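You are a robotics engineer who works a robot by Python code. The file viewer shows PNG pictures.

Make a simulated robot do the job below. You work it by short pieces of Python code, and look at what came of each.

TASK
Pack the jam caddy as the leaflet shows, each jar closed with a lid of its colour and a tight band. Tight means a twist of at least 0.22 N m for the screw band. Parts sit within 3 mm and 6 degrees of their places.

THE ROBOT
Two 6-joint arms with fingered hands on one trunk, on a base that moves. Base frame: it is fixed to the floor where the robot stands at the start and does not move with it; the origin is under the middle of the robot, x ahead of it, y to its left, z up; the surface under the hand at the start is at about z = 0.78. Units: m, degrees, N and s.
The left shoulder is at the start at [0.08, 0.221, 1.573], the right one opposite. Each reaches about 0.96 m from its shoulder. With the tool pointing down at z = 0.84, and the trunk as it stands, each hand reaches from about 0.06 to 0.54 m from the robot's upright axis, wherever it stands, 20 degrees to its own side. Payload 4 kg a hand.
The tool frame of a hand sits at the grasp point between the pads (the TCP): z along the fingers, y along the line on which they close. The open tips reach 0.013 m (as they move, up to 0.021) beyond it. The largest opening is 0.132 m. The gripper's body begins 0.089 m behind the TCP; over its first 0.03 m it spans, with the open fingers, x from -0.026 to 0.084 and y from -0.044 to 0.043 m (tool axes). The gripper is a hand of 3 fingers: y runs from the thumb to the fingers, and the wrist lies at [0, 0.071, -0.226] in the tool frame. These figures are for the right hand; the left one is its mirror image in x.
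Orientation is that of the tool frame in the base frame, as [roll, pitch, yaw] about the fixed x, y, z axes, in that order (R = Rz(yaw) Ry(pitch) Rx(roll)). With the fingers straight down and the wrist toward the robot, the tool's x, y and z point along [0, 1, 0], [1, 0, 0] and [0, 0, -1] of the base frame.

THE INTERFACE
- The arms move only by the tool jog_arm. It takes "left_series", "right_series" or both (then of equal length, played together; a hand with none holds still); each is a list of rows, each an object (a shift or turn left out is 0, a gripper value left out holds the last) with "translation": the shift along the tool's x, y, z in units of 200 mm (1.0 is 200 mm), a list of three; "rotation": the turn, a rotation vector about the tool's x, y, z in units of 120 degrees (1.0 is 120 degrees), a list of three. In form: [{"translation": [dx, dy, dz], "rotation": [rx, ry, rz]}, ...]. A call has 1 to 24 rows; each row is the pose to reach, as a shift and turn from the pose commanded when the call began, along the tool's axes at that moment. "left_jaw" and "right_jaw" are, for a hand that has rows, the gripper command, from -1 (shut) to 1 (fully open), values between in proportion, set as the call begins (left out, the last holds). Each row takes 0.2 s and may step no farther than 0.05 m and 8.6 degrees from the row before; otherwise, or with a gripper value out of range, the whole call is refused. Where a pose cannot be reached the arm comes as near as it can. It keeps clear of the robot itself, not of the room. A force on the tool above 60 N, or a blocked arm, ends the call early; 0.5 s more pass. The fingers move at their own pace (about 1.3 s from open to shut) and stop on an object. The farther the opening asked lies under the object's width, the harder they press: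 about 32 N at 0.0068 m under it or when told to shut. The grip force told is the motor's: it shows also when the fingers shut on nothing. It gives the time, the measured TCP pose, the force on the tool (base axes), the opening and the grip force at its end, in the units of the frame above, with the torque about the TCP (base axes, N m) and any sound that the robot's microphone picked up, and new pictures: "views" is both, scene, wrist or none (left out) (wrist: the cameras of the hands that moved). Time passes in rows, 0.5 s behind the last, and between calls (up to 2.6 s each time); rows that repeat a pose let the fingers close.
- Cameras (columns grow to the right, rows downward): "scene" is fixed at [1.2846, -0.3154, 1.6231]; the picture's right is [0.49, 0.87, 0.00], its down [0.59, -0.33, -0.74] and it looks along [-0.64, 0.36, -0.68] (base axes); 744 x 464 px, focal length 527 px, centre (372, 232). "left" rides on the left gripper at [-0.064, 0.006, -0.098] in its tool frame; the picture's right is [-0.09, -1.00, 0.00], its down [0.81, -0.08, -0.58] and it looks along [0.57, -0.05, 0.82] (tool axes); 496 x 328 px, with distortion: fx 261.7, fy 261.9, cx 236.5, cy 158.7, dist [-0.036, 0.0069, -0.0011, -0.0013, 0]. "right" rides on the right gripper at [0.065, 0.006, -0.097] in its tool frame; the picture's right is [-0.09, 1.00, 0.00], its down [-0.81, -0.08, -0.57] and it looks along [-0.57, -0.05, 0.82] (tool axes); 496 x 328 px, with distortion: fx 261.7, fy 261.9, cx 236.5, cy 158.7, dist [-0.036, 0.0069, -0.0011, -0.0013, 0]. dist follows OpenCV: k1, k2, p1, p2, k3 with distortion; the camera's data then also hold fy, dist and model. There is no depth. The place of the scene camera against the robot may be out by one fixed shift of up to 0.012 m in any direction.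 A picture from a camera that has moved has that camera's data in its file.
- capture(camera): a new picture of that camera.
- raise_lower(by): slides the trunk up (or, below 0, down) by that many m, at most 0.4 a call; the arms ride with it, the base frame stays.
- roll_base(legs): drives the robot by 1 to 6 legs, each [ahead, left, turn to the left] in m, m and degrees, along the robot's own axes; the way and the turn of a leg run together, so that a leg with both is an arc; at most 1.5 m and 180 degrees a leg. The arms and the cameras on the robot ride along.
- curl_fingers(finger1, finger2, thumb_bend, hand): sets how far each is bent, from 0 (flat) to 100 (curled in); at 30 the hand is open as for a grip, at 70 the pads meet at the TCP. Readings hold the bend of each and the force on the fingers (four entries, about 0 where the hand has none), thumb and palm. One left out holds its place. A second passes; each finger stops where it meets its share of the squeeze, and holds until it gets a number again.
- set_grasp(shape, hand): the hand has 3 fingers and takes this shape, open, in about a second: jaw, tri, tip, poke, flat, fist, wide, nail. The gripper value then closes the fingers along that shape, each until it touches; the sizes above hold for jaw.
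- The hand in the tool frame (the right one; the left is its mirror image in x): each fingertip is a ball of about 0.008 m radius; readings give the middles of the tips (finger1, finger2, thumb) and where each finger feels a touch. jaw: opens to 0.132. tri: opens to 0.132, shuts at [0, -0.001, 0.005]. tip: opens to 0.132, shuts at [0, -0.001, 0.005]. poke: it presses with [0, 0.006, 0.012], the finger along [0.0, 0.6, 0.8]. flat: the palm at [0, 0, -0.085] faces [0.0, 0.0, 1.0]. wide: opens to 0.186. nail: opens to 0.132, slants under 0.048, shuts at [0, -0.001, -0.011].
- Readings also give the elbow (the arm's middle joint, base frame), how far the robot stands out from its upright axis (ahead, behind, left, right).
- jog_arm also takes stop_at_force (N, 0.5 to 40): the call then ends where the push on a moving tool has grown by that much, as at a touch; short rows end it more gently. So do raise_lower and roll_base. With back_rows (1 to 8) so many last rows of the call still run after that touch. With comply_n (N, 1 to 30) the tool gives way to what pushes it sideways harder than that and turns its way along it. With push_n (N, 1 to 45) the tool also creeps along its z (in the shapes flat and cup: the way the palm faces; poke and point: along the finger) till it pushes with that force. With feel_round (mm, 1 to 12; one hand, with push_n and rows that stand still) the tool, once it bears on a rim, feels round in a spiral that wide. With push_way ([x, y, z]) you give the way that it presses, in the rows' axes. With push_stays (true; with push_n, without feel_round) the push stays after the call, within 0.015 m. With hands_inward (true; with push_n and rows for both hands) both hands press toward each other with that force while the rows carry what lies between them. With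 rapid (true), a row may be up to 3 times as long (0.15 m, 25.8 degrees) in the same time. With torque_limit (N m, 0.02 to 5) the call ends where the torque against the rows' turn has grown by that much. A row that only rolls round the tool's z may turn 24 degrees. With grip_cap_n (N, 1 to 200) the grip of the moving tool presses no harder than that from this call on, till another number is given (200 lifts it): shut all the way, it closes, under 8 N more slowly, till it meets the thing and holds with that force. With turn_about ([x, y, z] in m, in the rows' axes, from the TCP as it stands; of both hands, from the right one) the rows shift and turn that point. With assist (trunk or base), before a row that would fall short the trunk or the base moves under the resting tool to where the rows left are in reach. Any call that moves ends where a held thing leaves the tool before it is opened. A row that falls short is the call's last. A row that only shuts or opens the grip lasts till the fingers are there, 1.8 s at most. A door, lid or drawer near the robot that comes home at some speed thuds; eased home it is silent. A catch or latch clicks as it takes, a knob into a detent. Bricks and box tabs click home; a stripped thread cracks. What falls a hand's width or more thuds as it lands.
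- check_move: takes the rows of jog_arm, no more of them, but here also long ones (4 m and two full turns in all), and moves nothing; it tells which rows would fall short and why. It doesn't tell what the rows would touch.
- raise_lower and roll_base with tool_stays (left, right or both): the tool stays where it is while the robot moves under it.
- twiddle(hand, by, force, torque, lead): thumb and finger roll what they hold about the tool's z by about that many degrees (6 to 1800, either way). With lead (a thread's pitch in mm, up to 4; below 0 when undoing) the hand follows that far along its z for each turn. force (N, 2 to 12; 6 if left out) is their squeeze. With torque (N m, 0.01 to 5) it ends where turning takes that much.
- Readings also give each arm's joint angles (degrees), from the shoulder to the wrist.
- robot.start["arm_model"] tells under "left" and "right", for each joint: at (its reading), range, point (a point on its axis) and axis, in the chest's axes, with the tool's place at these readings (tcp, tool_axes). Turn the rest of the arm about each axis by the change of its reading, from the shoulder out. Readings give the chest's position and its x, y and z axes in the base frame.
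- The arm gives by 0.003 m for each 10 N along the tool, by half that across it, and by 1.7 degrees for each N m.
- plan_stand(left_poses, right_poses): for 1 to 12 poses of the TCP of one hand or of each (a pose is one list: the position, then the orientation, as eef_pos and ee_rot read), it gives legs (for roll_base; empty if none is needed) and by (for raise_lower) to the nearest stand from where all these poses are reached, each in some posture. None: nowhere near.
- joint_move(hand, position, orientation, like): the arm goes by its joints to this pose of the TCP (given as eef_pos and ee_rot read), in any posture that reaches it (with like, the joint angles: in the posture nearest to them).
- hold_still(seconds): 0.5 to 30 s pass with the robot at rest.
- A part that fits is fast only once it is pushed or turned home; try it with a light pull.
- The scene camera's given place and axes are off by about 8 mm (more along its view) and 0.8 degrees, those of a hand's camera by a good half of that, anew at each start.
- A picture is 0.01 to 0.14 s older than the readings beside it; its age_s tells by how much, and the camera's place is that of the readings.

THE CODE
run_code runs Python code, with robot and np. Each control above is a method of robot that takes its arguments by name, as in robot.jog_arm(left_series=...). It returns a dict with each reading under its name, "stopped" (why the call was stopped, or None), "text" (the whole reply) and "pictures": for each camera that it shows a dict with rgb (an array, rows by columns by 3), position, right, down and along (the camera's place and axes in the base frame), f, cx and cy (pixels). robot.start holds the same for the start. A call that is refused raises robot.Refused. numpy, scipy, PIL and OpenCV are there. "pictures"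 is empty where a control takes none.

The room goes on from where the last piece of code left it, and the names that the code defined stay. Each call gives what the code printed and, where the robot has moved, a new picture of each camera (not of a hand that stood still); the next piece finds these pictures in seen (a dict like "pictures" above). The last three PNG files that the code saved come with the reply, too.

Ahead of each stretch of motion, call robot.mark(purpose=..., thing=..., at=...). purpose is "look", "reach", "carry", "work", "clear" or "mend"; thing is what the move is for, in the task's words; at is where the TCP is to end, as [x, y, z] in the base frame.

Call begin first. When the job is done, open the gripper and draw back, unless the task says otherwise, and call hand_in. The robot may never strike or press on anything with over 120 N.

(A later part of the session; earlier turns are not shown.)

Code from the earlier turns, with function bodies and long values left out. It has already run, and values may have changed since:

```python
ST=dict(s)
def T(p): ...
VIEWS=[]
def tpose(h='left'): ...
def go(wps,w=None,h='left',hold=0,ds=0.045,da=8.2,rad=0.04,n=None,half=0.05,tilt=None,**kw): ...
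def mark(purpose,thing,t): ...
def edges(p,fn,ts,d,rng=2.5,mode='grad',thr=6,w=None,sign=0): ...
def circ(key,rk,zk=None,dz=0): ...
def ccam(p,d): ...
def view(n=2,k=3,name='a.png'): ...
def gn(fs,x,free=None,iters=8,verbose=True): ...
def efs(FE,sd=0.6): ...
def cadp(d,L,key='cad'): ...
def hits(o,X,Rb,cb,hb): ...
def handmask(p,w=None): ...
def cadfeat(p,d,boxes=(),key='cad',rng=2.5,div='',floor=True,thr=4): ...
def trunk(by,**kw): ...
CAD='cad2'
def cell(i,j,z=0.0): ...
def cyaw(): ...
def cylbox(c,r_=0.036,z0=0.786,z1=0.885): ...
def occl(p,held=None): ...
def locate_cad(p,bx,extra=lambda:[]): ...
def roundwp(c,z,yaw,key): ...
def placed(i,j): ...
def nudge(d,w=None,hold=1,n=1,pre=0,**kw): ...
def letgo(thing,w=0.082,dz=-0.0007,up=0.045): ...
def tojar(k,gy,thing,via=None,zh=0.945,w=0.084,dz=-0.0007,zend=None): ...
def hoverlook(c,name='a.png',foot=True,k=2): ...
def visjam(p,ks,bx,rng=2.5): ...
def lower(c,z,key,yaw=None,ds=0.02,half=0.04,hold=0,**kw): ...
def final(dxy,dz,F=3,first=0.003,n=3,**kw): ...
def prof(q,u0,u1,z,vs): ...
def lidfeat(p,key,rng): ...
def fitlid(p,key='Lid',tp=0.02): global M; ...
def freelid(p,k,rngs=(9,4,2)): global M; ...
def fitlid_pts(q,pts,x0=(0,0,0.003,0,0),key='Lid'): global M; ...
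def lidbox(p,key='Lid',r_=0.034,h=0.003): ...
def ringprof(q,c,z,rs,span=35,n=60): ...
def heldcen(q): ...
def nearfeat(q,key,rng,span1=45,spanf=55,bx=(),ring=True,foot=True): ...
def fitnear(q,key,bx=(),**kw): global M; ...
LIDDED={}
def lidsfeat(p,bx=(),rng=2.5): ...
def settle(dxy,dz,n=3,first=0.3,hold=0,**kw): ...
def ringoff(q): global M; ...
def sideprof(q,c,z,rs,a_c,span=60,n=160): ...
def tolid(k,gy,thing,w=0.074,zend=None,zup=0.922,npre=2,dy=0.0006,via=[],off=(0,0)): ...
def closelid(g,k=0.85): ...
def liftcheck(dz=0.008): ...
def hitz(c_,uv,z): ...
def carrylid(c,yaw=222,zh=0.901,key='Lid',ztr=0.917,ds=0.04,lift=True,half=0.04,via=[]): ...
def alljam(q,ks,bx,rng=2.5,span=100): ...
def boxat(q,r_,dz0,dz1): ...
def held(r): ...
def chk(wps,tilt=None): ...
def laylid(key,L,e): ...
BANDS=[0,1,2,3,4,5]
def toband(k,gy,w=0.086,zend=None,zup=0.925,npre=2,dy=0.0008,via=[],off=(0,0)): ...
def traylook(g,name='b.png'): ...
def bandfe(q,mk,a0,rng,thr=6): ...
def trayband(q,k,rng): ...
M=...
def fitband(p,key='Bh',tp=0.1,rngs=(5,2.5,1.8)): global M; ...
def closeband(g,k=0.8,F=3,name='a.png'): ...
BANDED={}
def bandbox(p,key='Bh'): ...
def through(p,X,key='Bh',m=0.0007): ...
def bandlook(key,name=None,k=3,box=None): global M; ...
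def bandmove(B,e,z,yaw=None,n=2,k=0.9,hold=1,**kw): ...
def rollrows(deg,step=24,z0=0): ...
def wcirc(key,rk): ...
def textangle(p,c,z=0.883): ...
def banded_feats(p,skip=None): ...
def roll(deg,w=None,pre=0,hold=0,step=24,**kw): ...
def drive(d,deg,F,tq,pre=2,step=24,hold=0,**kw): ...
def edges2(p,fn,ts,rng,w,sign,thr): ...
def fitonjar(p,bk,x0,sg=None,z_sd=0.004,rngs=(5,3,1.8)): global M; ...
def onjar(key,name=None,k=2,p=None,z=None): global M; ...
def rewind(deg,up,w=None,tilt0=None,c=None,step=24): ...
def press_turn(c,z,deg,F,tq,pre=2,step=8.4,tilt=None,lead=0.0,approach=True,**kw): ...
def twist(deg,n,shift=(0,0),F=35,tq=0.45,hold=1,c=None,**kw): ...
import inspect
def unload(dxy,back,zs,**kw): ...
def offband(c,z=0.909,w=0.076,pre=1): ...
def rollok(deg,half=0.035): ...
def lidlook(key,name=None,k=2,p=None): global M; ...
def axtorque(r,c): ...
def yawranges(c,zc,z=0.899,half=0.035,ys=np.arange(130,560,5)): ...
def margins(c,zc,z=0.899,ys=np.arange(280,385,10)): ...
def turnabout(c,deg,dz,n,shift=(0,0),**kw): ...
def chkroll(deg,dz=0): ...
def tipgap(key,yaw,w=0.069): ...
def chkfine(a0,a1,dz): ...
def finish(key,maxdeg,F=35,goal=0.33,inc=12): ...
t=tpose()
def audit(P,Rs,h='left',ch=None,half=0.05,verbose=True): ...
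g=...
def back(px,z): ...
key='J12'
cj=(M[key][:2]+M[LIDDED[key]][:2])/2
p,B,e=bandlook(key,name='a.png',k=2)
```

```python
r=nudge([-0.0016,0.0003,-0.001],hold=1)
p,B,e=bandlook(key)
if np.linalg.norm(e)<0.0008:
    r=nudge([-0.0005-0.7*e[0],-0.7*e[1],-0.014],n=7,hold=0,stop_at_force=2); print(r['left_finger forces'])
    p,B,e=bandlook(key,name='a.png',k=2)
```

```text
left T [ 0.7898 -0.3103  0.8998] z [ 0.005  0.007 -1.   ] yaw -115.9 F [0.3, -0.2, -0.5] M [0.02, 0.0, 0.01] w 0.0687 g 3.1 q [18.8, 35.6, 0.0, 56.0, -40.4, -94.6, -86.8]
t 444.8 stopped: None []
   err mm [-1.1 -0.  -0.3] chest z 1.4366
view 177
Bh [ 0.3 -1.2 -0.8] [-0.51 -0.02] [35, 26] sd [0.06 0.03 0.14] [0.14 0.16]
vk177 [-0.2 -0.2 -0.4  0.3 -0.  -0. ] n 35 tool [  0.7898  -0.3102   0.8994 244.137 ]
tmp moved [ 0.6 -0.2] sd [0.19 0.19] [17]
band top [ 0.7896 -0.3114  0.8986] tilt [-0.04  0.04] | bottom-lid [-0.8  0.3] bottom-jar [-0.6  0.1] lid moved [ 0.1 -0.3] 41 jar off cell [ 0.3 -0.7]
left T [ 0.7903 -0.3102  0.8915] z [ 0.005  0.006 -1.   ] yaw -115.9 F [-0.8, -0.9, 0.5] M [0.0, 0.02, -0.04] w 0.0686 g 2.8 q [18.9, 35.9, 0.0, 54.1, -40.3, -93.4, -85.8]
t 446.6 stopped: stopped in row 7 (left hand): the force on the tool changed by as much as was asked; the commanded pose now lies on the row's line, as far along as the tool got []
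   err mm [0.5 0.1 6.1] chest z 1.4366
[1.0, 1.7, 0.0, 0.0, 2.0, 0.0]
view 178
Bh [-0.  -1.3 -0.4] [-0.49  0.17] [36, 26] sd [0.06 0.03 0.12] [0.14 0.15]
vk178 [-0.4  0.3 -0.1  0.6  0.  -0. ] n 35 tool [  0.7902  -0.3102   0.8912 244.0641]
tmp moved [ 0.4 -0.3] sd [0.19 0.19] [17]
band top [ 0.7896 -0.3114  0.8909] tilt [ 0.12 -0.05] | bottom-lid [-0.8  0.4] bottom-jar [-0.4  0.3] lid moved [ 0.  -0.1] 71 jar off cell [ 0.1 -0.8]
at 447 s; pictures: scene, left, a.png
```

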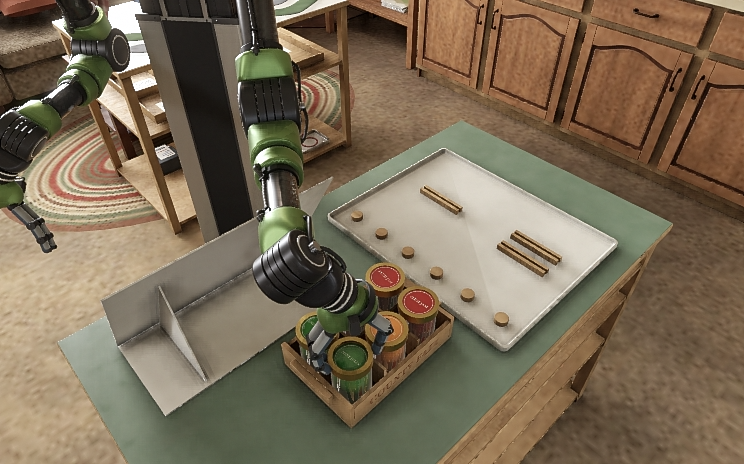

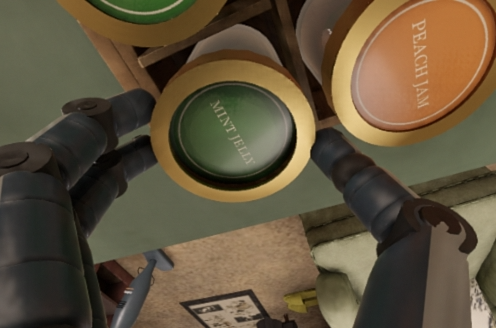

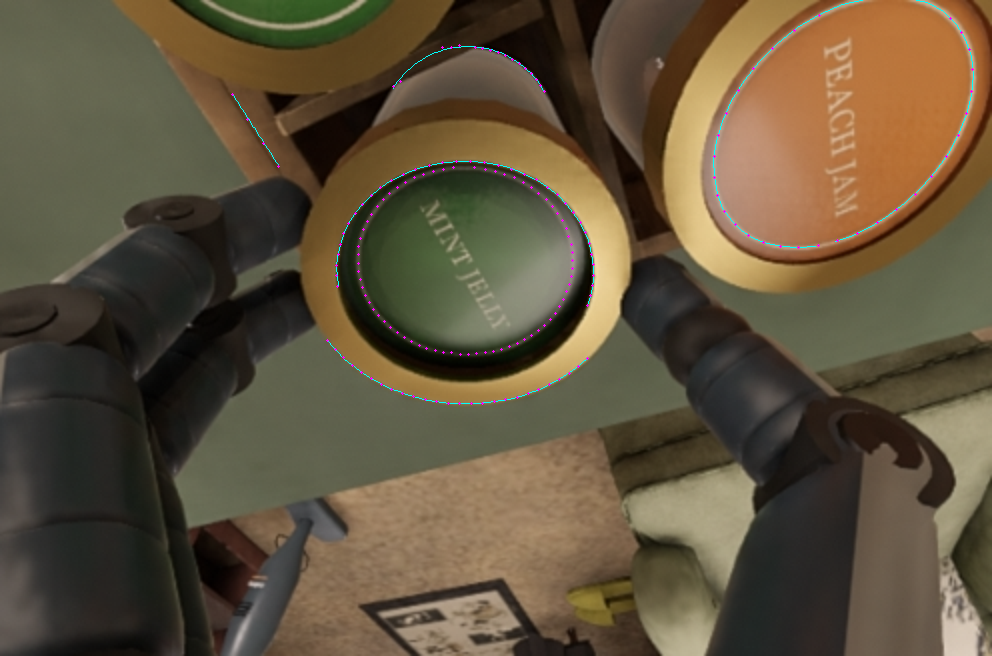

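```python
mark('work','screw band',tpose())
r=turnabout(M[LIDDED[key]],19,-0.001,3,hold=1); print(r['left_finger forces'])
p,B,e=bandlook(key); print(textangle(p,M[LIDDED[key]]))
assert abs(B[2]-0.8907)<0.0012
c=M[LIDDED[key]][:2].copy(); M['B12']=np.array([c[0],c[1],0.8905,0,0])
r=offband(c,z=0.9087,pre=2)
for dz_ in (0,0.008,0.014,0.018): print(dz_,end=' '); chkfine(55,-66,dz_)
rollok(-66); rollok(55)
p=lidlook(key,name='a.png')
```

```text
audit n=3 stretch 0.671 jointmargin 26 bend>=83 stand 0.023 column 0.161 jump 6 ok
left T [ 0.7909 -0.31    0.8911] z [ 0.007  0.012 -1.   ] yaw -134.9 F [-0.3, -0.3, 1.0] M [-0.03, 0.02, 0.02] w 0.0686 g 3.0 q [19.0, 31.2, 0.0, 62.0, -39.8, -83.6, -102.6]
t 447.8 stopped: None []
   err mm [0.2 0.2 0.9] chest z 1.4366
[1.1, 1.7, 0.0, 0.0, 2.1, 0.0]
view 179
Bh [ 0.1 -1.3 -0.3] [-0.79 -0.26] [36, 26] sd [0.06 0.03 0.12] [0.14 0.15]
vk179 [-0.4  0.  -0.2 -0.1  0.   0.3] n 33 tool [  0.7909  -0.31     0.8909 225.0545]
tmp moved [ 0.7 -0.1] sd [0.13 0.14] [24]
band top [ 0.79   -0.3109  0.8906] tilt [-0.02  0.  ] | bottom-lid [-0.7  0.4] bottom-jar [-0.3  0.4] lid moved [0.3 0.4] 72 jar off cell [ 0.4 -0.6]
4.551315861396034
left T [ 0.7911 -0.3119  0.9087] z [ 0.001 -0.006 -1.   ] yaw -134.9 F [-1.0, -0.1, 0.0] M [-0.01, 0.05, 0.04] w 0.0755 g 0.0 q [19.1, 30.9, 0.0, 65.5, -38.5, -85.9, -104.6]
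t 449.9 stopped: None []
   err mm [ 0.5 -0.5  0. ] chest z 1.4366
0 every row is in reach
0.008 every row is in reach
0.014 every row is in reach
0.018 every row is in reach
audit n=9 stretch 0.715 jointmargin 6 bend>=85 stand 0.030 column 0.161 jump 9 ok
audit n=7 stretch 0.649 jointmargin 10 bend>=62 stand 0.023 column 0.152 jump 11 ok
view 180
vk180 [-0.8  0.1 -0.5 -0.   0.1  0.3] n 10 tool [  0.7907  -0.3121   0.9079 225.0654]
lid off cell [ 1.2 -0.5] hand-lid [-0.4 -0.8] text 4.6 46
at 450 s; pictures: scene, left, a.png
```

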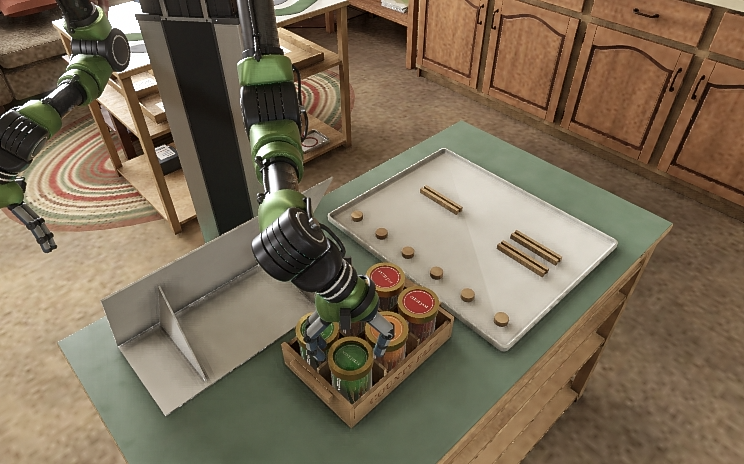

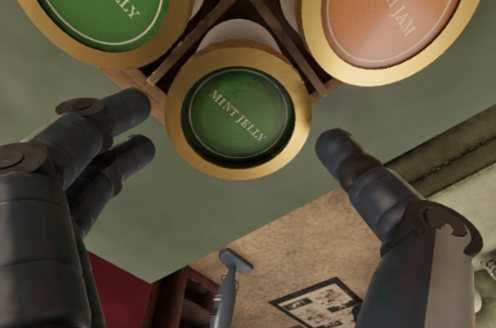

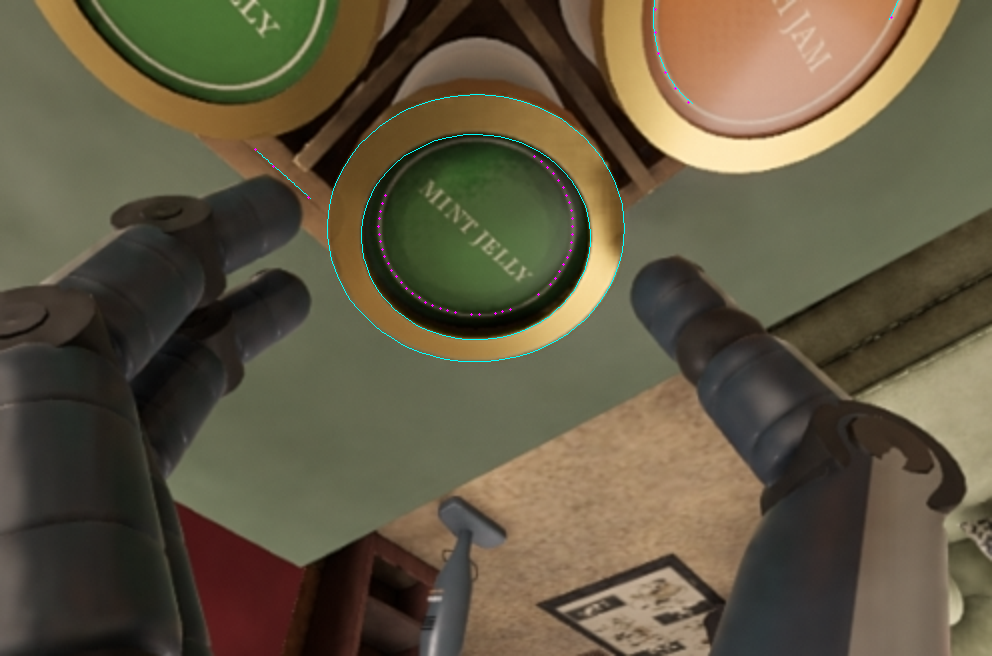

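```python
r=roll(-66,w=0.045,hold=1,step=22)
p=lidlook(key,name='a.png')
```

```text
left T [ 0.7913 -0.3118  0.9085] z [-0.003 -0.003 -1.   ] yaw -68.8 F [0.2, -0.5, 0.4] M [-0.01, -0.02, 0.03] w 0.0446 g 0.0 q [21.4, 49.6, 0.0, 32.0, -26.2, -111.9, -43.4]
t 451.3 stopped: None []
   fingers [0.1, 0.0, 0.1, 0.1, 0.1, 0.0] None [[-0.0118, 0.0298, 0.0056], [0.0127, 0.0315, 0.0053], [0.0003, -0.0312, 0.0041]]
view 181
vk181 [-1.   0.1  0.1  1.   0.   0.8] n 51 tool [  0.7902  -0.3111   0.9076 291.2596]
lid off cell [ 0.6 -0.1] hand-lid [-0.3 -0.2] text 1.7 38
at 451 s; pictures: scene, left, a.png
```

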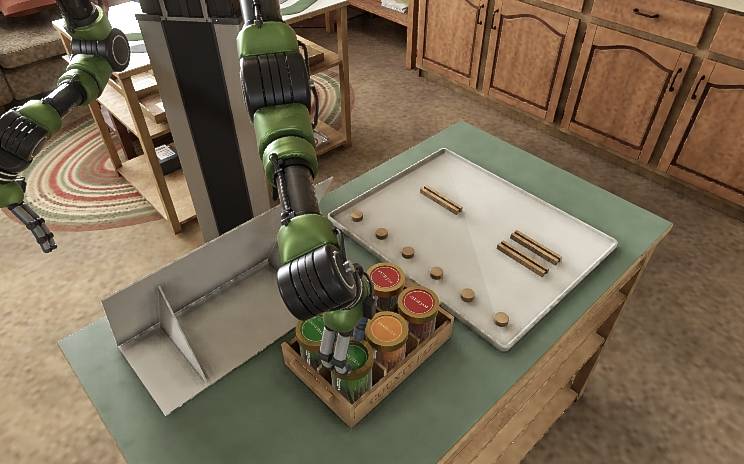

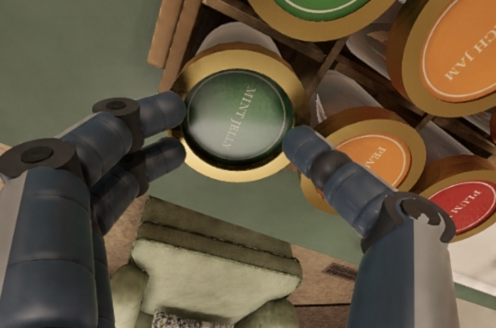

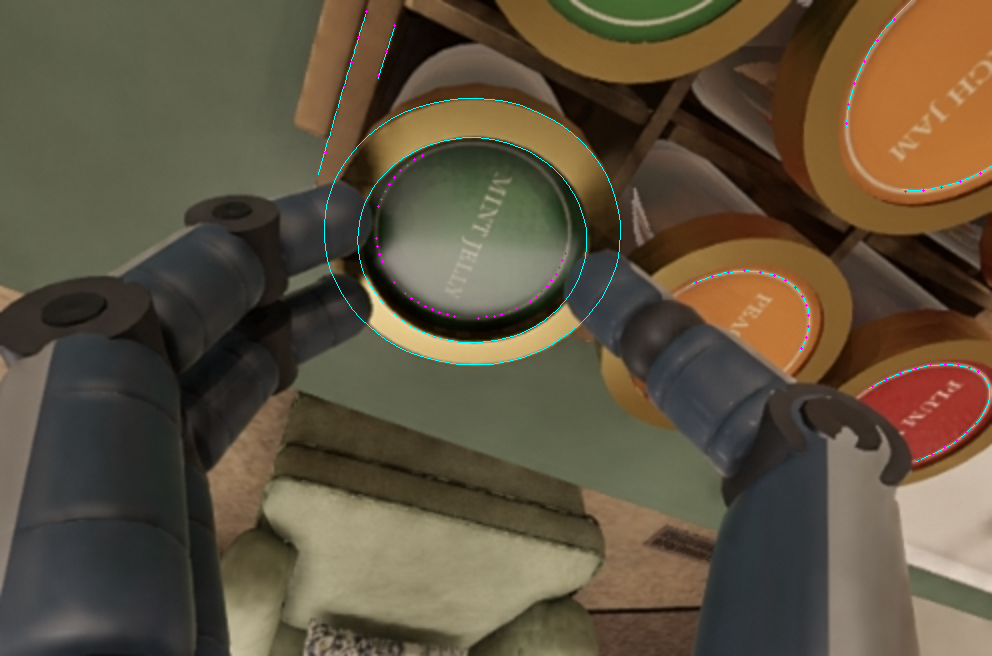

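```python
TOT=19; y0=tpose()[3]
r=drive([0.0001,0.0002,-0.0035],118,F=13,tq=0.2,hold=0,step=20,pre=1)
M['B12'][2]=0.889
p=lidlook(key,name='a.png'); TOT+=y0-tpose()[3]; print(TOT)
```

```text
left T [ 0.7914 -0.3124  0.9031] z [-0.002 -0.005 -1.   ] yaw 173.4 F [-0.5, 0.1, 10.8] M [0.01, 0.18, 0.05] w 0.0454 g 0.0 q [23.5, 23.2, 0.0, 76.7, -14.1, -62.3, -157.6]
t 453.6 stopped: None []
   fingers [3.9, 4.2, 0.0, 0.0, 2.1, 0.0] [[-0.0128, 0.0314, 0.0142], [0.01, 0.0322, 0.0151], [-0.0032, -0.0337, 0.014]] [[-0.0122, 0.0322, 0.0054], [0.0127, 0.0321, 0.005], [0.0003, -0.0312, 0.0041]] None
view 182
vk182 [-0.6  0.1  0.3  0.   0.2 -0.1] n 7 tool [  0.7913  -0.3126   0.9027 173.3178]
lid off cell [ 1.  -0.3] hand-lid [ 0.4 -1.5] text 4.0 48
136.941808531558
at 454 s; pictures: scene, left, a.png
```

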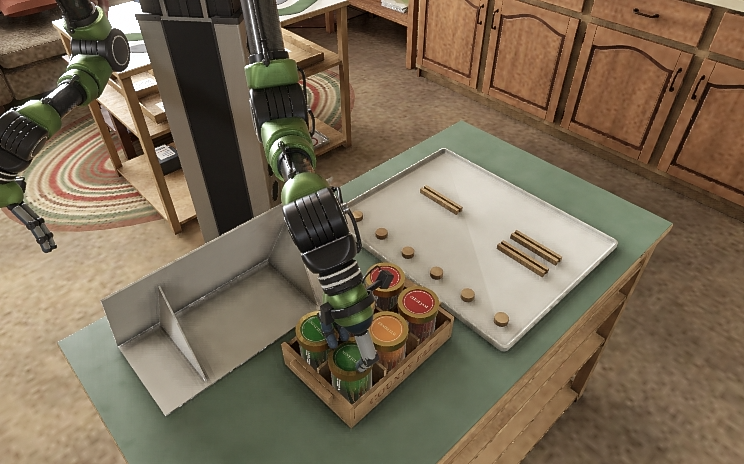

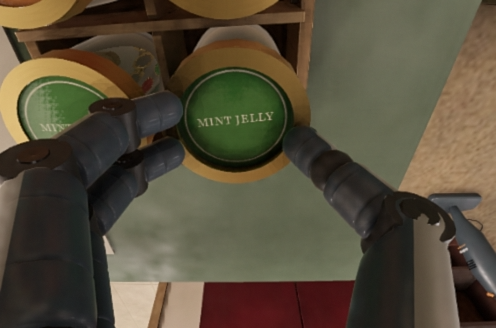

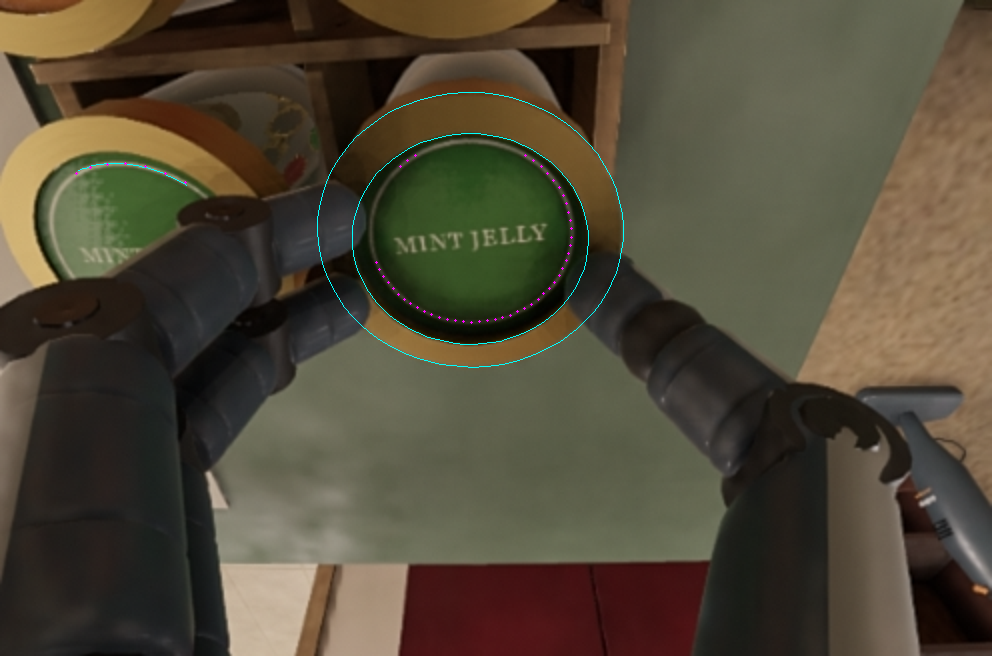

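```python
def stroke(back,deg,F=13,tq=0.2):
    global TOT
    z0=tpose()[2]
    r=unload((0,0),0,[0.005,0.011])
    assert tpose()[2]>z0+0.0033 and max(r['left_finger forces'])<0.5 and chkfine(-20,-back,0)
    r=roll(-back,hold=1,step=20); assert not r['stopped']
    p=lidlook(key); d=M[key]-tpose()[:2]; assert np.linalg.norm(d)<0.003
    y0=tpose()[3]
    r=drive([0.6*d[0],0.6*d[1],z0+0.0003-tpose()[2]],deg,F=F,tq=tq,hold=0,step=20,pre=1)
    M['B'+key[1:]][2]=tpose()[2]-0.0139
    p=lidlook(key,name='a.png'); TOT+=y0-tpose()[3]; print('total',TOT,'axis torque %.3f'%axtorque(r,M[key])); assert not r['stopped'] and abs(y0-tpose()[3]-deg)<4
    return r
r=stroke(118,118)
r=stroke(118,118)
```

```text
left T [ 0.7916 -0.3118  0.9083] z [-0.001 -0.007 -1.   ] yaw 173.2 F [-1.0, 0.6, -0.2] M [0.02, -0.01, 0.03] w 0.0448 g 0.1 q [23.7, 22.9, 0.0, 78.3, -13.7, -63.4, -158.2]
t 454.8 stopped: None []
   err mm [ 0.3  0.8 -5.4] chest z 1.4378
   fingers [0.1, 0.0, 0.0, 0.0, 0.1, 0.1] None
every row is in reach
left T [ 0.7906 -0.3134  0.9075] z [-0.002 -0.005 -1.   ] yaw -68.8 F [0.0, -0.4, -0.1] M [-0.02, 0.01, -0.03] w 0.0452 g 0.1 q [21.4, 50.3, 0.0, 30.6, -26.1, -111.5, -43.1]
t 457.6 stopped: None []
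   fingers [0.1, 0.0, 0.0, 0.0, 0.1, 0.0] None [[-0.0114, 0.0309, 0.0052], [0.0121, 0.0308, 0.005], [0.0003, -0.0316, 0.0039]]
view 183
vk183 [-0.4  0.9  0.4  0.3  0.1  0.4] n 51 tool [  0.7905  -0.3121   0.9081 291.2049]
lid off cell [ 0.5 -0.5] hand-lid [ 0.  -0.8] text 2.5 30
left T [ 0.7917 -0.3122  0.9011] z [ 0.002  0.002 -1.   ] yaw 173.6 F [-1.2, 1.6, 10.2] M [-0.01, 0.17, 0.04] w 0.0455 g 0.1 q [23.3, 23.1, 0.0, 76.6, -14.7, -62.2, -157.2]
t 459.8 stopped: None []
   fingers [4.0, 3.5, 0.0, 0.1, 3.2, 0.0] [[-0.0115, 0.031, 0.0139], [0.0125, 0.0308, 0.0143], [-0.0009, -0.0344, 0.0142]] [[-0.0114, 0.0309, 0.0052], [0.0121, 0.0308, 0.005], [-0.0001, -0.0311, 0.0038]] None
view 184
vk184 [-0.7 -0.1  0.6 -0.   0.4 -0. ] n 13 tool [  0.7899  -0.3119   0.9011 173.5294]
lid off cell [ 0.2 -0.1] hand-lid [-0.2 -1. ] text 4.6 45
total 254.61729149500343 axis torque 0.039
left T [ 0.7891 -0.3117  0.9081] z [-0.002  0.    -1.   ] yaw 173.5 F [-0.2, 0.1, -0.1] M [0.02, 0.01, 0.0] w 0.0446 g 0.1 q [23.4, 22.8, 0.0, 78.2, -14.3, -63.4, -157.6]
t 460.9 stopped: None []
   err mm [-0.8  0.2 -4. ] chest z 1.4369
   fingers [0.0, 0.0, 0.1, 0.0, 0.0, 0.0] None
every row is in reach
left T [ 0.7898 -0.3114  0.9074] z [-0.003 -0.003 -1.   ] yaw -68.7 F [0.5, 0.1, -0.4] M [-0.01, 0.02, 0.0] w 0.0448 g 0.0 q [21.4, 50.0, 0.0, 31.1, -26.1, -111.5, -43.0]
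t 462.7 stopped: None []
   fingers [0.0, 0.1, 0.1, 0.0, 0.0, 0.0] None [[-0.0125, 0.0303, 0.0052], [0.0121, 0.0308, 0.005], [-0.0001, -0.0311, 0.0038]]
view 185
vk185 [-0.3  0.4  0.1  0.3 -0.1  0.8] n 51 tool [  0.7898  -0.3118   0.9069 291.3386]
lid off cell [ 0.1 -0.3] hand-lid [-0.2 -0.7] text 2.5 57
left T [ 0.7902 -0.3126  0.8994] z [-0.001 -0.005 -1.   ] yaw 173.3 F [-1.9, 0.7, 10.6] M [0.01, 0.13, 0.04] w 0.0448 g 0.2 q [23.5, 23.1, 0.0, 76.3, -14.2, -61.8, -157.4]
t 465.0 stopped: None []
   fingers [2.5, 4.4, 0.1, 0.0, 3.7, 0.0] [[-0.0125, 0.0302, 0.0137], [0.0101, 0.0304, 0.0149], [-0.0017, -0.0338, 0.0154]] [[-0.0116, 0.0306, 0.0047], [0.0121, 0.0308, 0.005], [-0.0001, -0.0311, 0.0038]] None
view 186
vk186 [-0.7  0.3  0.2 -0.   0.3 -0.2] n 21 tool [  0.7899  -0.3121   0.8991 173.3093]
lid off cell [-0.6  0.1] hand-lid [ 0.6 -1.4] text 4.2 42
total 372.6466604235675 axis torque 0.038
at 465 s; pictures: scene, left, a.png
```

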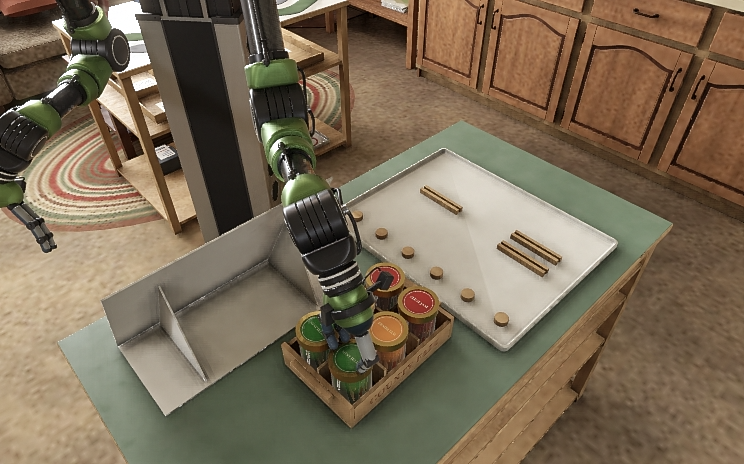

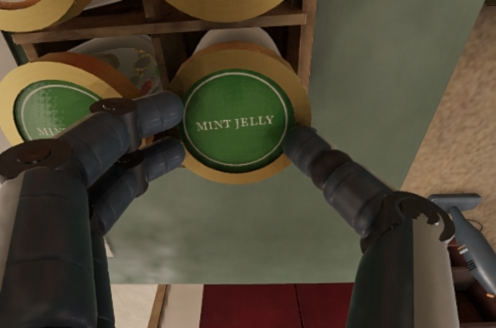

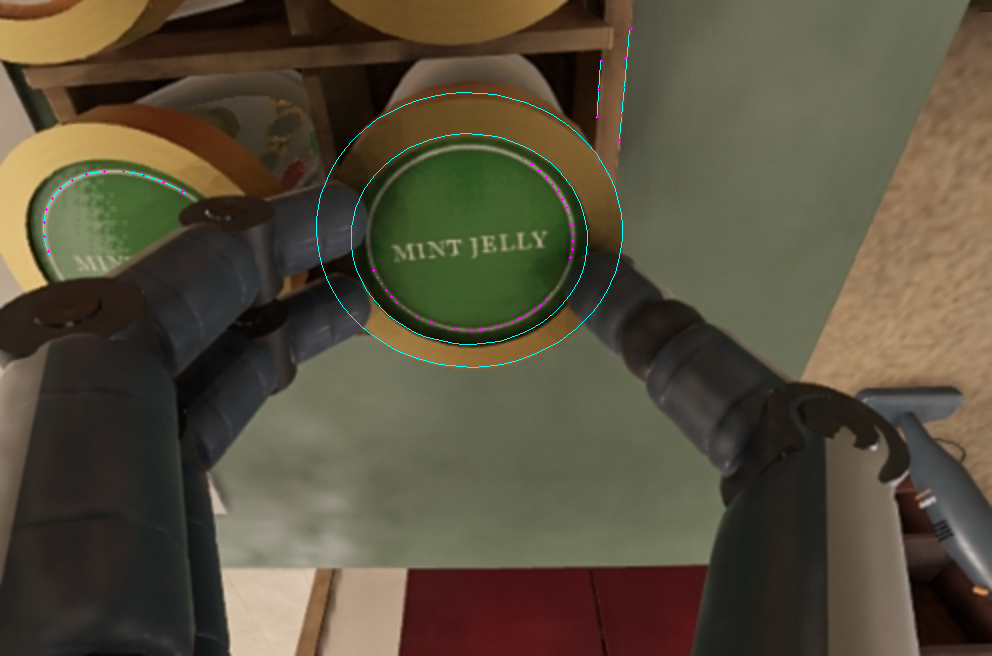

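```python
r=stroke(116,82,F=15)
finish(key,35)
p=lidlook(key,name='a.png')
```

```text
left T [ 0.7893 -0.3114  0.9033] z [-0.002 -0.005 -1.   ] yaw 173.4 F [-0.1, 0.3, 0.4] M [-0.02, -0.02, 0.02] w 0.0445 g 0.0 q [23.6, 22.9, 0.0, 77.7, -13.9, -62.9, -157.9]
t 466.1 stopped: None []
   err mm [-0.6  0.7 -6.8] chest z 1.4369
   fingers [0.0, 0.0, 0.0, 0.0, 0.0, 0.0] None
every row is in reach
left T [ 0.7908 -0.3115  0.9056] z [-0.005 -0.006 -1.   ] yaw -70.8 F [-0.3, -0.4, -0.8] M [-0.02, -0.03, 0.0] w 0.0445 g 0.1 q [21.3, 49.4, 0.0, 31.8, -27.2, -110.8, -45.1]
t 467.8 stopped: None []
   fingers [0.1, 0.0, 0.0, 0.0, 0.1, 0.1] None [[-0.0116, 0.0306, 0.0047], [0.0121, 0.0308, 0.005], [-0.0001, -0.0315, 0.0036]]
view 187
vk187 [-0.7 -0.1  0.   0.2 -0.1  0.6] n 43 tool [  0.7903  -0.3111   0.9052 289.1638]
lid off cell [ 0.3 -0.4] hand-lid [0.  0.1] text 3.0 54
left T [ 0.7924 -0.3116  0.8973] z [ 0.001 -0.002 -1.   ] yaw -152.5 F [-1.0, 1.6, 13.6] M [0.05, 0.02, 0.06] w 0.0454 g 0.1 q [20.1, 27.9, 0.0, 68.6, -34.1, -75.1, -119.9]
t 469.9 stopped: None []
   fingers [4.1, 2.1, 0.0, 0.0, 6.9, 0.1] [[-0.0115, 0.0312, 0.0137], [0.0111, 0.0302, 0.0135], [-0.0007, -0.0335, 0.0147]] [[-0.0116, 0.0306, 0.0047], [0.0121, 0.0308, 0.005], [-0.0005, -0.0311, 0.0041]] None
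view 188
vk188 [-1.1  0.   0.7 -0.3  0.7  0.8] n 21 tool [  0.7915  -0.3114   0.898  207.4716]
lid off cell [-0.2 -0.1] hand-lid [ 1.8 -0.5] text 3.9 42
total 454.3388392761227 axis torque 0.063
left T [ 0.7922 -0.3147  0.898 ] z [ 0.001 -0.009 -1.   ] yaw -164.4 F [-1.6, -1.2, 31.6] M [-0.11, 0.46, 0.36] w 0.0446 g 0.0 q [21.1, 26.3, 0.0, 70.8, -28.5, -68.8, -131.4]
t 471.1 stopped: None []
   fingers [13.3, 10.3, 0.0, 0.0, 8.1, 0.1] [[-0.013, 0.031, 0.0139], [0.0091, 0.0287, 0.0137], [-0.0024, -0.0323, 0.014]] [[-0.0116, 0.0306, 0.0047], [0.0114, 0.0299, 0.0044], [0.0002, -0.0302, 0.0042]] None
   turned 12 axis torque 0.351
view 189
vk189 [-0.8 -0.1  0.3 -0.3  0.5  0. ] n 15 tool [  0.7916  -0.3147   0.8975 195.5742]
lid off cell [ 0.2 -0.4] hand-lid [ 1.4 -3.6] text 3.4 39
at 471 s; pictures: scene, left, a.png
```

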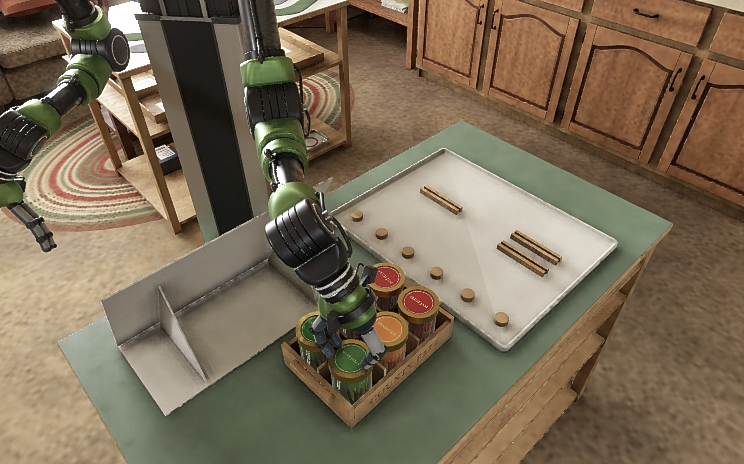

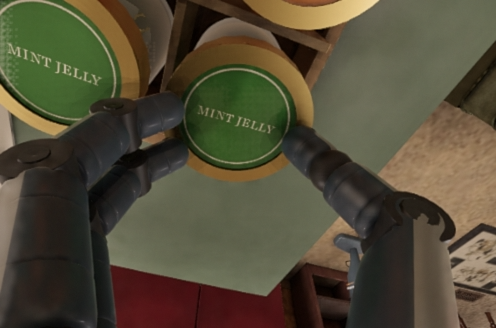

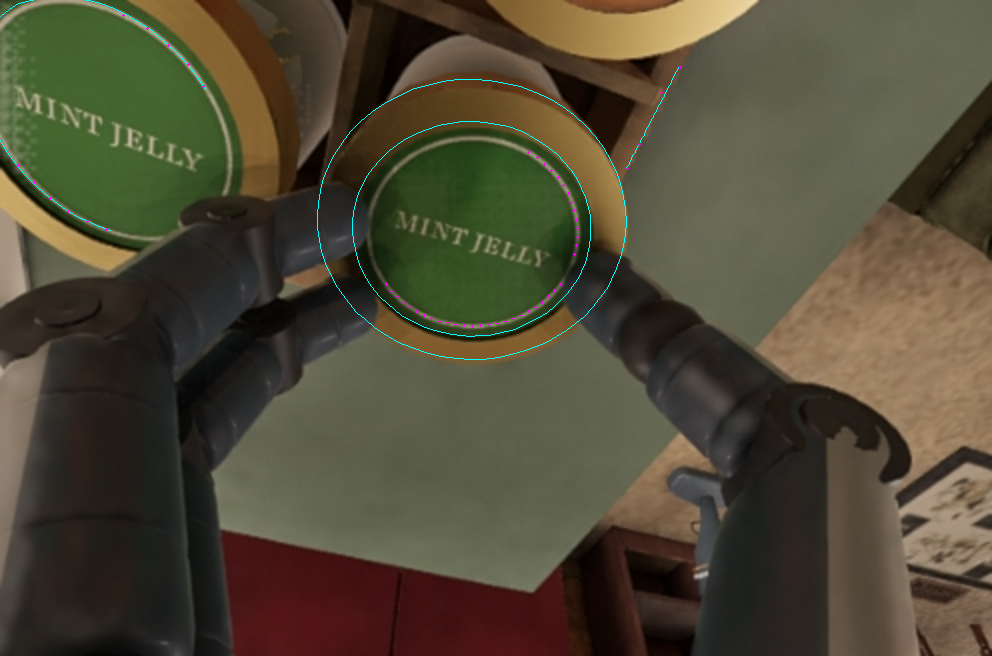

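```python
r=drive([0,0,0],2.2,F=35,tq=0.6,pre=-1,step=4.1,hold=1); print('axis torque %.3f'%axtorque(r,M[key]))
assert axtorque(r,M[key])>0.32
t=tpose(); mark('clear','screw band',[t[0],t[1],0.91])
r=unload((-0.0003,-0.0004),2.5,[0.003,0.006,0.0085,0.0105,0.015,0.022])
M['B12'][2]=0.8845
p=lidlook(key,name='a.png'); BANDED['J12']='B12'
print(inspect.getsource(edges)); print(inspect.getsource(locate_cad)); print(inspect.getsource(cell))
```

```text
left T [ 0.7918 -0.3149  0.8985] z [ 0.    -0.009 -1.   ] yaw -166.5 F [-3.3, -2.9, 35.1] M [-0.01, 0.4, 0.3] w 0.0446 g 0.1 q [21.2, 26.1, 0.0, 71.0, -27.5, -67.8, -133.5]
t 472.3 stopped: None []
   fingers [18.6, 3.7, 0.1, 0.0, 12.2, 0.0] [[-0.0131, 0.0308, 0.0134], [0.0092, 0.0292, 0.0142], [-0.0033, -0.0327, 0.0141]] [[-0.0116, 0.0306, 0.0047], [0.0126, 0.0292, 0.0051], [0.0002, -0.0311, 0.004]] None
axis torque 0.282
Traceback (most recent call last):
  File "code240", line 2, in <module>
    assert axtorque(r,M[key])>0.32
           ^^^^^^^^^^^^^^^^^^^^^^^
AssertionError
at 472 s; pictures: scene
```

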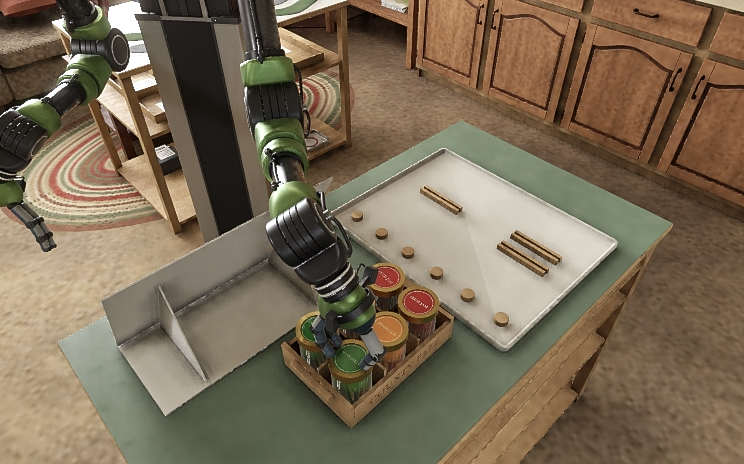

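```python
for i in range(3):
    r=drive([0,0,0],4,F=36,tq=0.6,pre=-1,step=4.1,hold=0); p=lidlook(key,name='a.png'); tq=axtorque(r,M[key]); print('axis torque %.3f'%tq)
    if tq>0.40: break
```

```text
left T [ 0.7916 -0.3141  0.8983] z [ 0.002 -0.01  -1.   ] yaw -170.1 F [-2.2, -4.7, 34.4] M [0.03, 0.43, 0.52] w 0.045 g 0.1 q [21.6, 25.7, 0.0, 71.6, -25.4, -66.3, -137.5]
t 473.1 stopped: None []
   fingers [20.4, 3.2, 0.0, 0.0, 11.4, 0.1] [[-0.0118, 0.0311, 0.0143], [0.0101, 0.03, 0.014], [-0.0021, -0.0336, 0.0145]] [[-0.0116, 0.0306, 0.0047], [0.0123, 0.0297, 0.0046], [0.0002, -0.0311, 0.004]] None
view 190
vk190 [-0.8 -0.5  0.2 -0.2  0.5  0.3] n 20 tool [  0.7908  -0.3155   0.8979 189.8603]
lid off cell [-0.1  0.1] hand-lid [ 1.  -4.8] text 2.9 26
axis torque 0.500
at 473 s; pictures: scene, left, a.png
```

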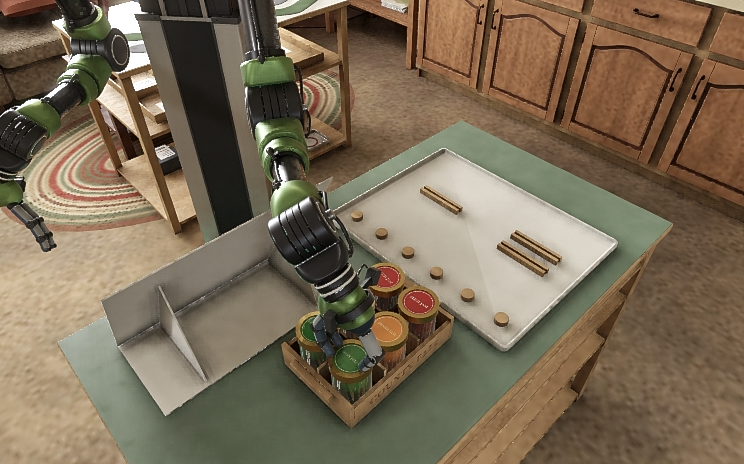

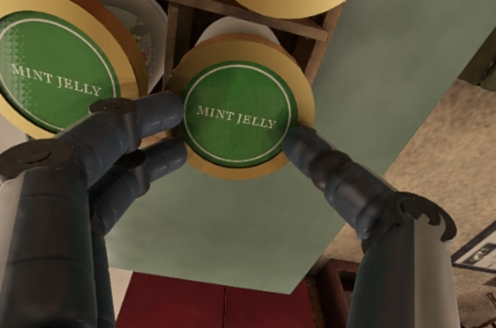

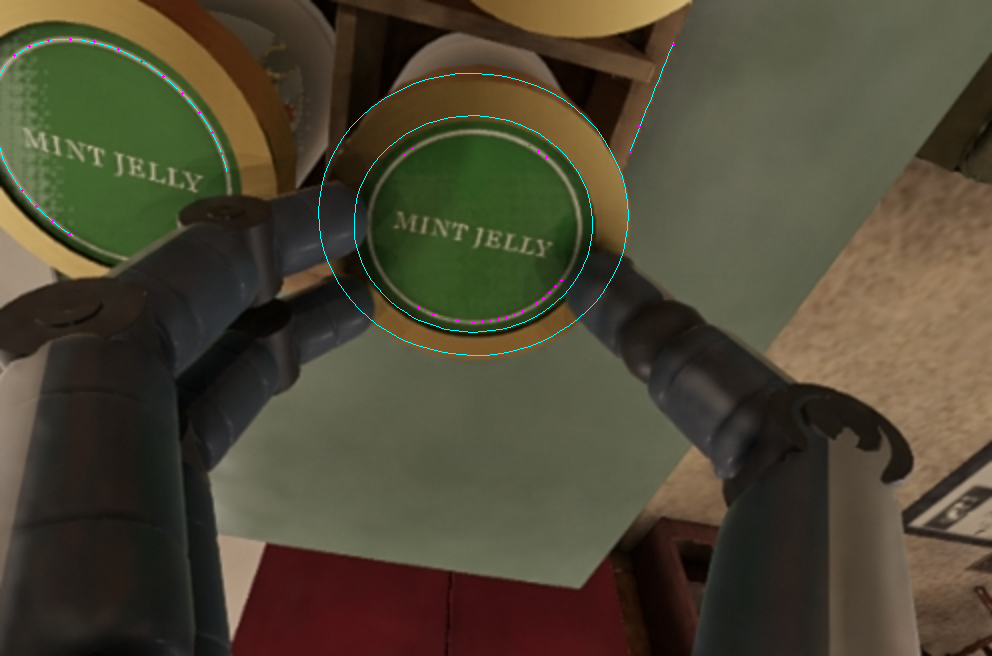

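```python
t=tpose(); mark('clear','screw band',[t[0],t[1],0.91])
r=unload((-0.0005,-0.0008),2.5,[0.003,0.006,0.0085,0.0105,0.015,0.022])
M['B12'][2]=0.8845
p=lidlook(key,name='a.png'); BANDED['J12']='B12'
for k in LIDDED: print(k,((M[LIDDED[k]]-cell(int(k[1]),int(k[2]))[:2])*1000).round(1))
```

```text
left T [ 0.789  -0.3118  0.9003] z [-0.003 -0.002 -1.   ] yaw -168.5 F [-0.5, -0.3, -0.1] M [0.02, -0.06, -0.02] w 0.0455 g 0.0 q [21.2, 24.7, 0.0, 74.2, -26.5, -68.5, -136.5]
t 475.0 stopped: None []
   err mm [ -1.3   4.6 -19.6] chest z 1.4365
   fingers [0.1, 0.0, 0.0, 0.0, 0.0, 0.0] None
view 191
vk191 [-0.4  0.6 -0.1  0.1 -0.  -0.3] n 24 tool [  0.7887  -0.3116   0.9    191.493 ]
lid off cell [ 0.2 -0. ] hand-lid [-1.5 -0.8] text 2.5 52
J10 [ 0.7 -1.1]
J12 [ 0.2 -0. ]
J11 [ 0.9 -0.2]
J02 [-0.1 -0.4]
J00 [-1.   0.1]
J01 [1.3 1.4]
at 475 s; pictures: scene, right, left, a.png
```

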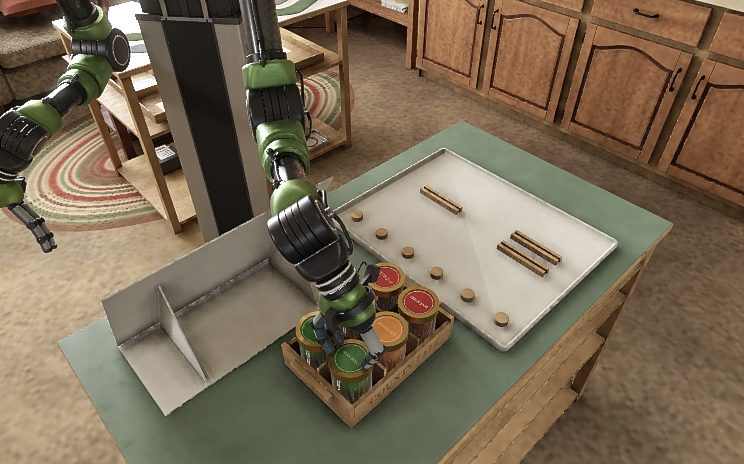

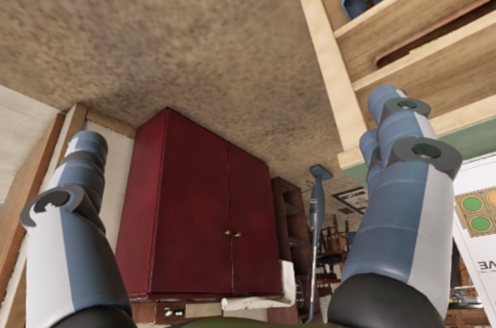

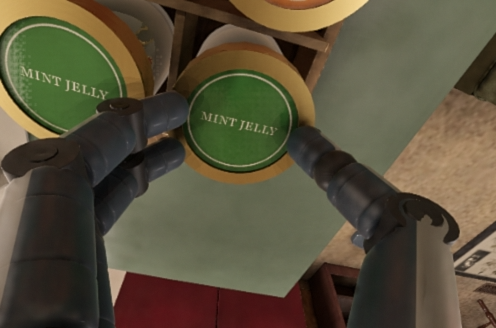

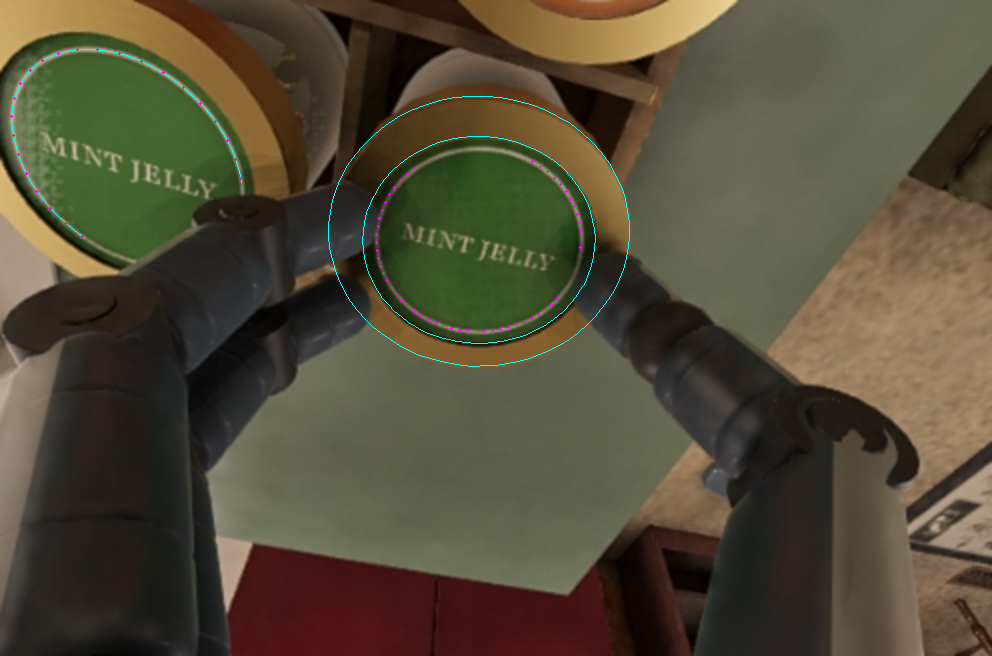

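```python
import time
t0=time.time()
final={'J00':112,'J01':124,'J02':138,'J10':153,'J11':170,'J12':191}
until={'J02':127,'J10':141,'J11':156,'J12':174}
X=dict(M); FE=[]; keys=set(); used=[]
for k in until: X['pre'+k]=M[LIDDED[k]].copy()
X['preJ02']=cell(0,2)[:2]+[0.0005,-0.0012]; X['preJ10']=cell(1,0)[:2]+[0.0006,-0.0009]; X['preJ11']=cell(1,1)[:2]+[0.0004,-0.0002]; X['preJ12']=cell(1,2)[:2]+[0.0004,-0.0006]
ts=np.linspace(0,2*np.pi,48,endpoint=False)
allb=sum([cylbox(M[LIDDED[k]][:2],0.0385,0.868,0.892) for k in LIDDED],[])
for i in range(124,192):
    p=VIEWS[i]
    if p['tp'][2]<0.88: continue
    handmask(p); tp=T(p['tp']); o=ccam(p,dict(X))['position']; work=min(LIDDED,key=lambda k:np.linalg.norm(M[LIDDED[k]]-tp[:2]))
    wb=cylbox(tp[:2],0.04,0.868,tp[2]+0.001 if p['w']>0.06 and p['w']<0.072 else 0.892)
    fs=cadfeat(p,X,occl(p,allb+wb),key=CAD,div='L12',rng=2.5,floor=False); nc=sum(len(e[0]) for f,e in fs); fl=[]
    for k in LIDDED:
        lk=LIDDED[k] if i>=final[k] else ('pre'+k if i<=until.get(k,0) else None)
        if lk is None: continue
        fn=circ(lk,'rlw','zlj'); ok=np.ones(len(ts),bool)
        if k!=work:
            for B_ in wb: ok&=~hits(o,fn(X,ts),*B_)
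        if ok.sum()>5:
            e=edges(p,fn,ts[ok],X,2.5,'ridge',10,w=[0,0,1])
            if len(e[0])>9: fl.append((fn,e)); keys.add(lk)
    if fl and nc+sum(len(e[0]) for f,e in fl)>25: FE.append((p,fs+fl)); used.append((i,nc,len(fl)))
print(used,time.time()-t0)
pri=[lambda d,k=p['vk']:d[k]/np.r_[[0.001]*3,[0.0015]*3] for p,_ in FE]
X2,sd=gn(pri+efs(FE,0.7),X,free=[p['vk'] for p,_ in FE]+list(keys)+['cad2'],iters=4)
print(X2['cad2']-M['cad2'],time.time()-t0)
def offs(D,sd=None):
    for k in sorted(LIDDED):
        c=T(cadp(D,[(-1 if k[1]=='0' else 1)*0.0414,(1-int(k[2]))*0.0828,0],CAD)[0])[:2]; d=(D[LIDDED[k]]-c)*1000
        print(k,d.round(2),'|%.1f|'%np.linalg.norm(d),(sd[LIDDED[k]]*1000).round(2) if sd and LIDDED[k] in sd else '')
offs(X2,sd)
```

```text
[(124, 16, 6), (128, 10, 3), (129, 8, 3), (130, 6, 3), (131, 7, 2), (132, 11, 2), (133, 0, 2), (134, 8, 1), (135, 42, 4), (136, 8, 2), (137, 7, 1), (138, 8, 3), (142, 14, 2), (143, 14, 3), (144, 16, 2), (145, 19, 2), (146, 46, 4), (147, 21, 2), (148, 3, 1), (149, 3, 1), (150, 0, 2), (151, 19, 2), (152, 18, 3), (153, 20, 4), (157, 0, 4), (158, 0, 4), (159, 0, 4), (160, 0, 4), (161, 0, 3), (162, 0, 3), (163, 0, 4), (164, 10, 2), (165, 0, 3), (166, 0, 3), (167, 0, 3), (168, 0, 3), (169, 0, 2), (170, 10, 3), (175, 3, 1), (176, 4, 1), (177, 3, 1), (178, 3, 1), (179, 0, 2), (181, 10, 3), (183, 0, 3), (185, 3, 3), (186, 8, 1), (187, 0, 3), (190, 4, 1), (191, 4, 2)] 21.233969926834106
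rms 0.30 n 3902 it 3
[ 0.001  -0.0003 -0.0011] 22.789097785949707
J00 [-1.04  0.61] |1.2| [0.15 0.15]
J01 [0.94 1.71] |1.9| [0.14 0.15]
J02 [-0.45 -0.37] |0.6| [0.15 0.16]
J10 [-0.03 -0.79] |0.8| [0.16 0.15]
J11 [0.59 0.01] |0.6| [0.15 0.16]
J12 [-0.34  0.16] |0.4| [0.23 0.23]
at 475 s; pictures: none, as the robot has not moved
```

```python
t=tpose(); e_=[0.745,-0.16,1.0,191]
mark('clear','jam caddy',e_)
r=go([[t[0],t[1],0.935,191],e_],w=0.13,half=0.075,rad=0.03)
p=view(n=4,name='a.png',k=3); handmask(p)
```

```text
audit n=7 stretch 0.618 jointmargin 13 bend>=69 stand 0.026 column 0.142 jump 8 ok
left T [ 0.7469 -0.1599  0.9985] z [ 0.002 -0.001 -1.   ] yaw -169.1 F [-0.7, -0.7, 0.1] M [0.01, 0.01, -0.04] w 0.13 g 0.0 q [36.2, 13.6, 0.0, 107.4, -15.7, -83.8, -158.7]
t 476.9 stopped: None []
   err mm [ 1.9  0.1 -1.5] chest z 1.4367
view 192
at 477 s; pictures: scene, left, a.png
```

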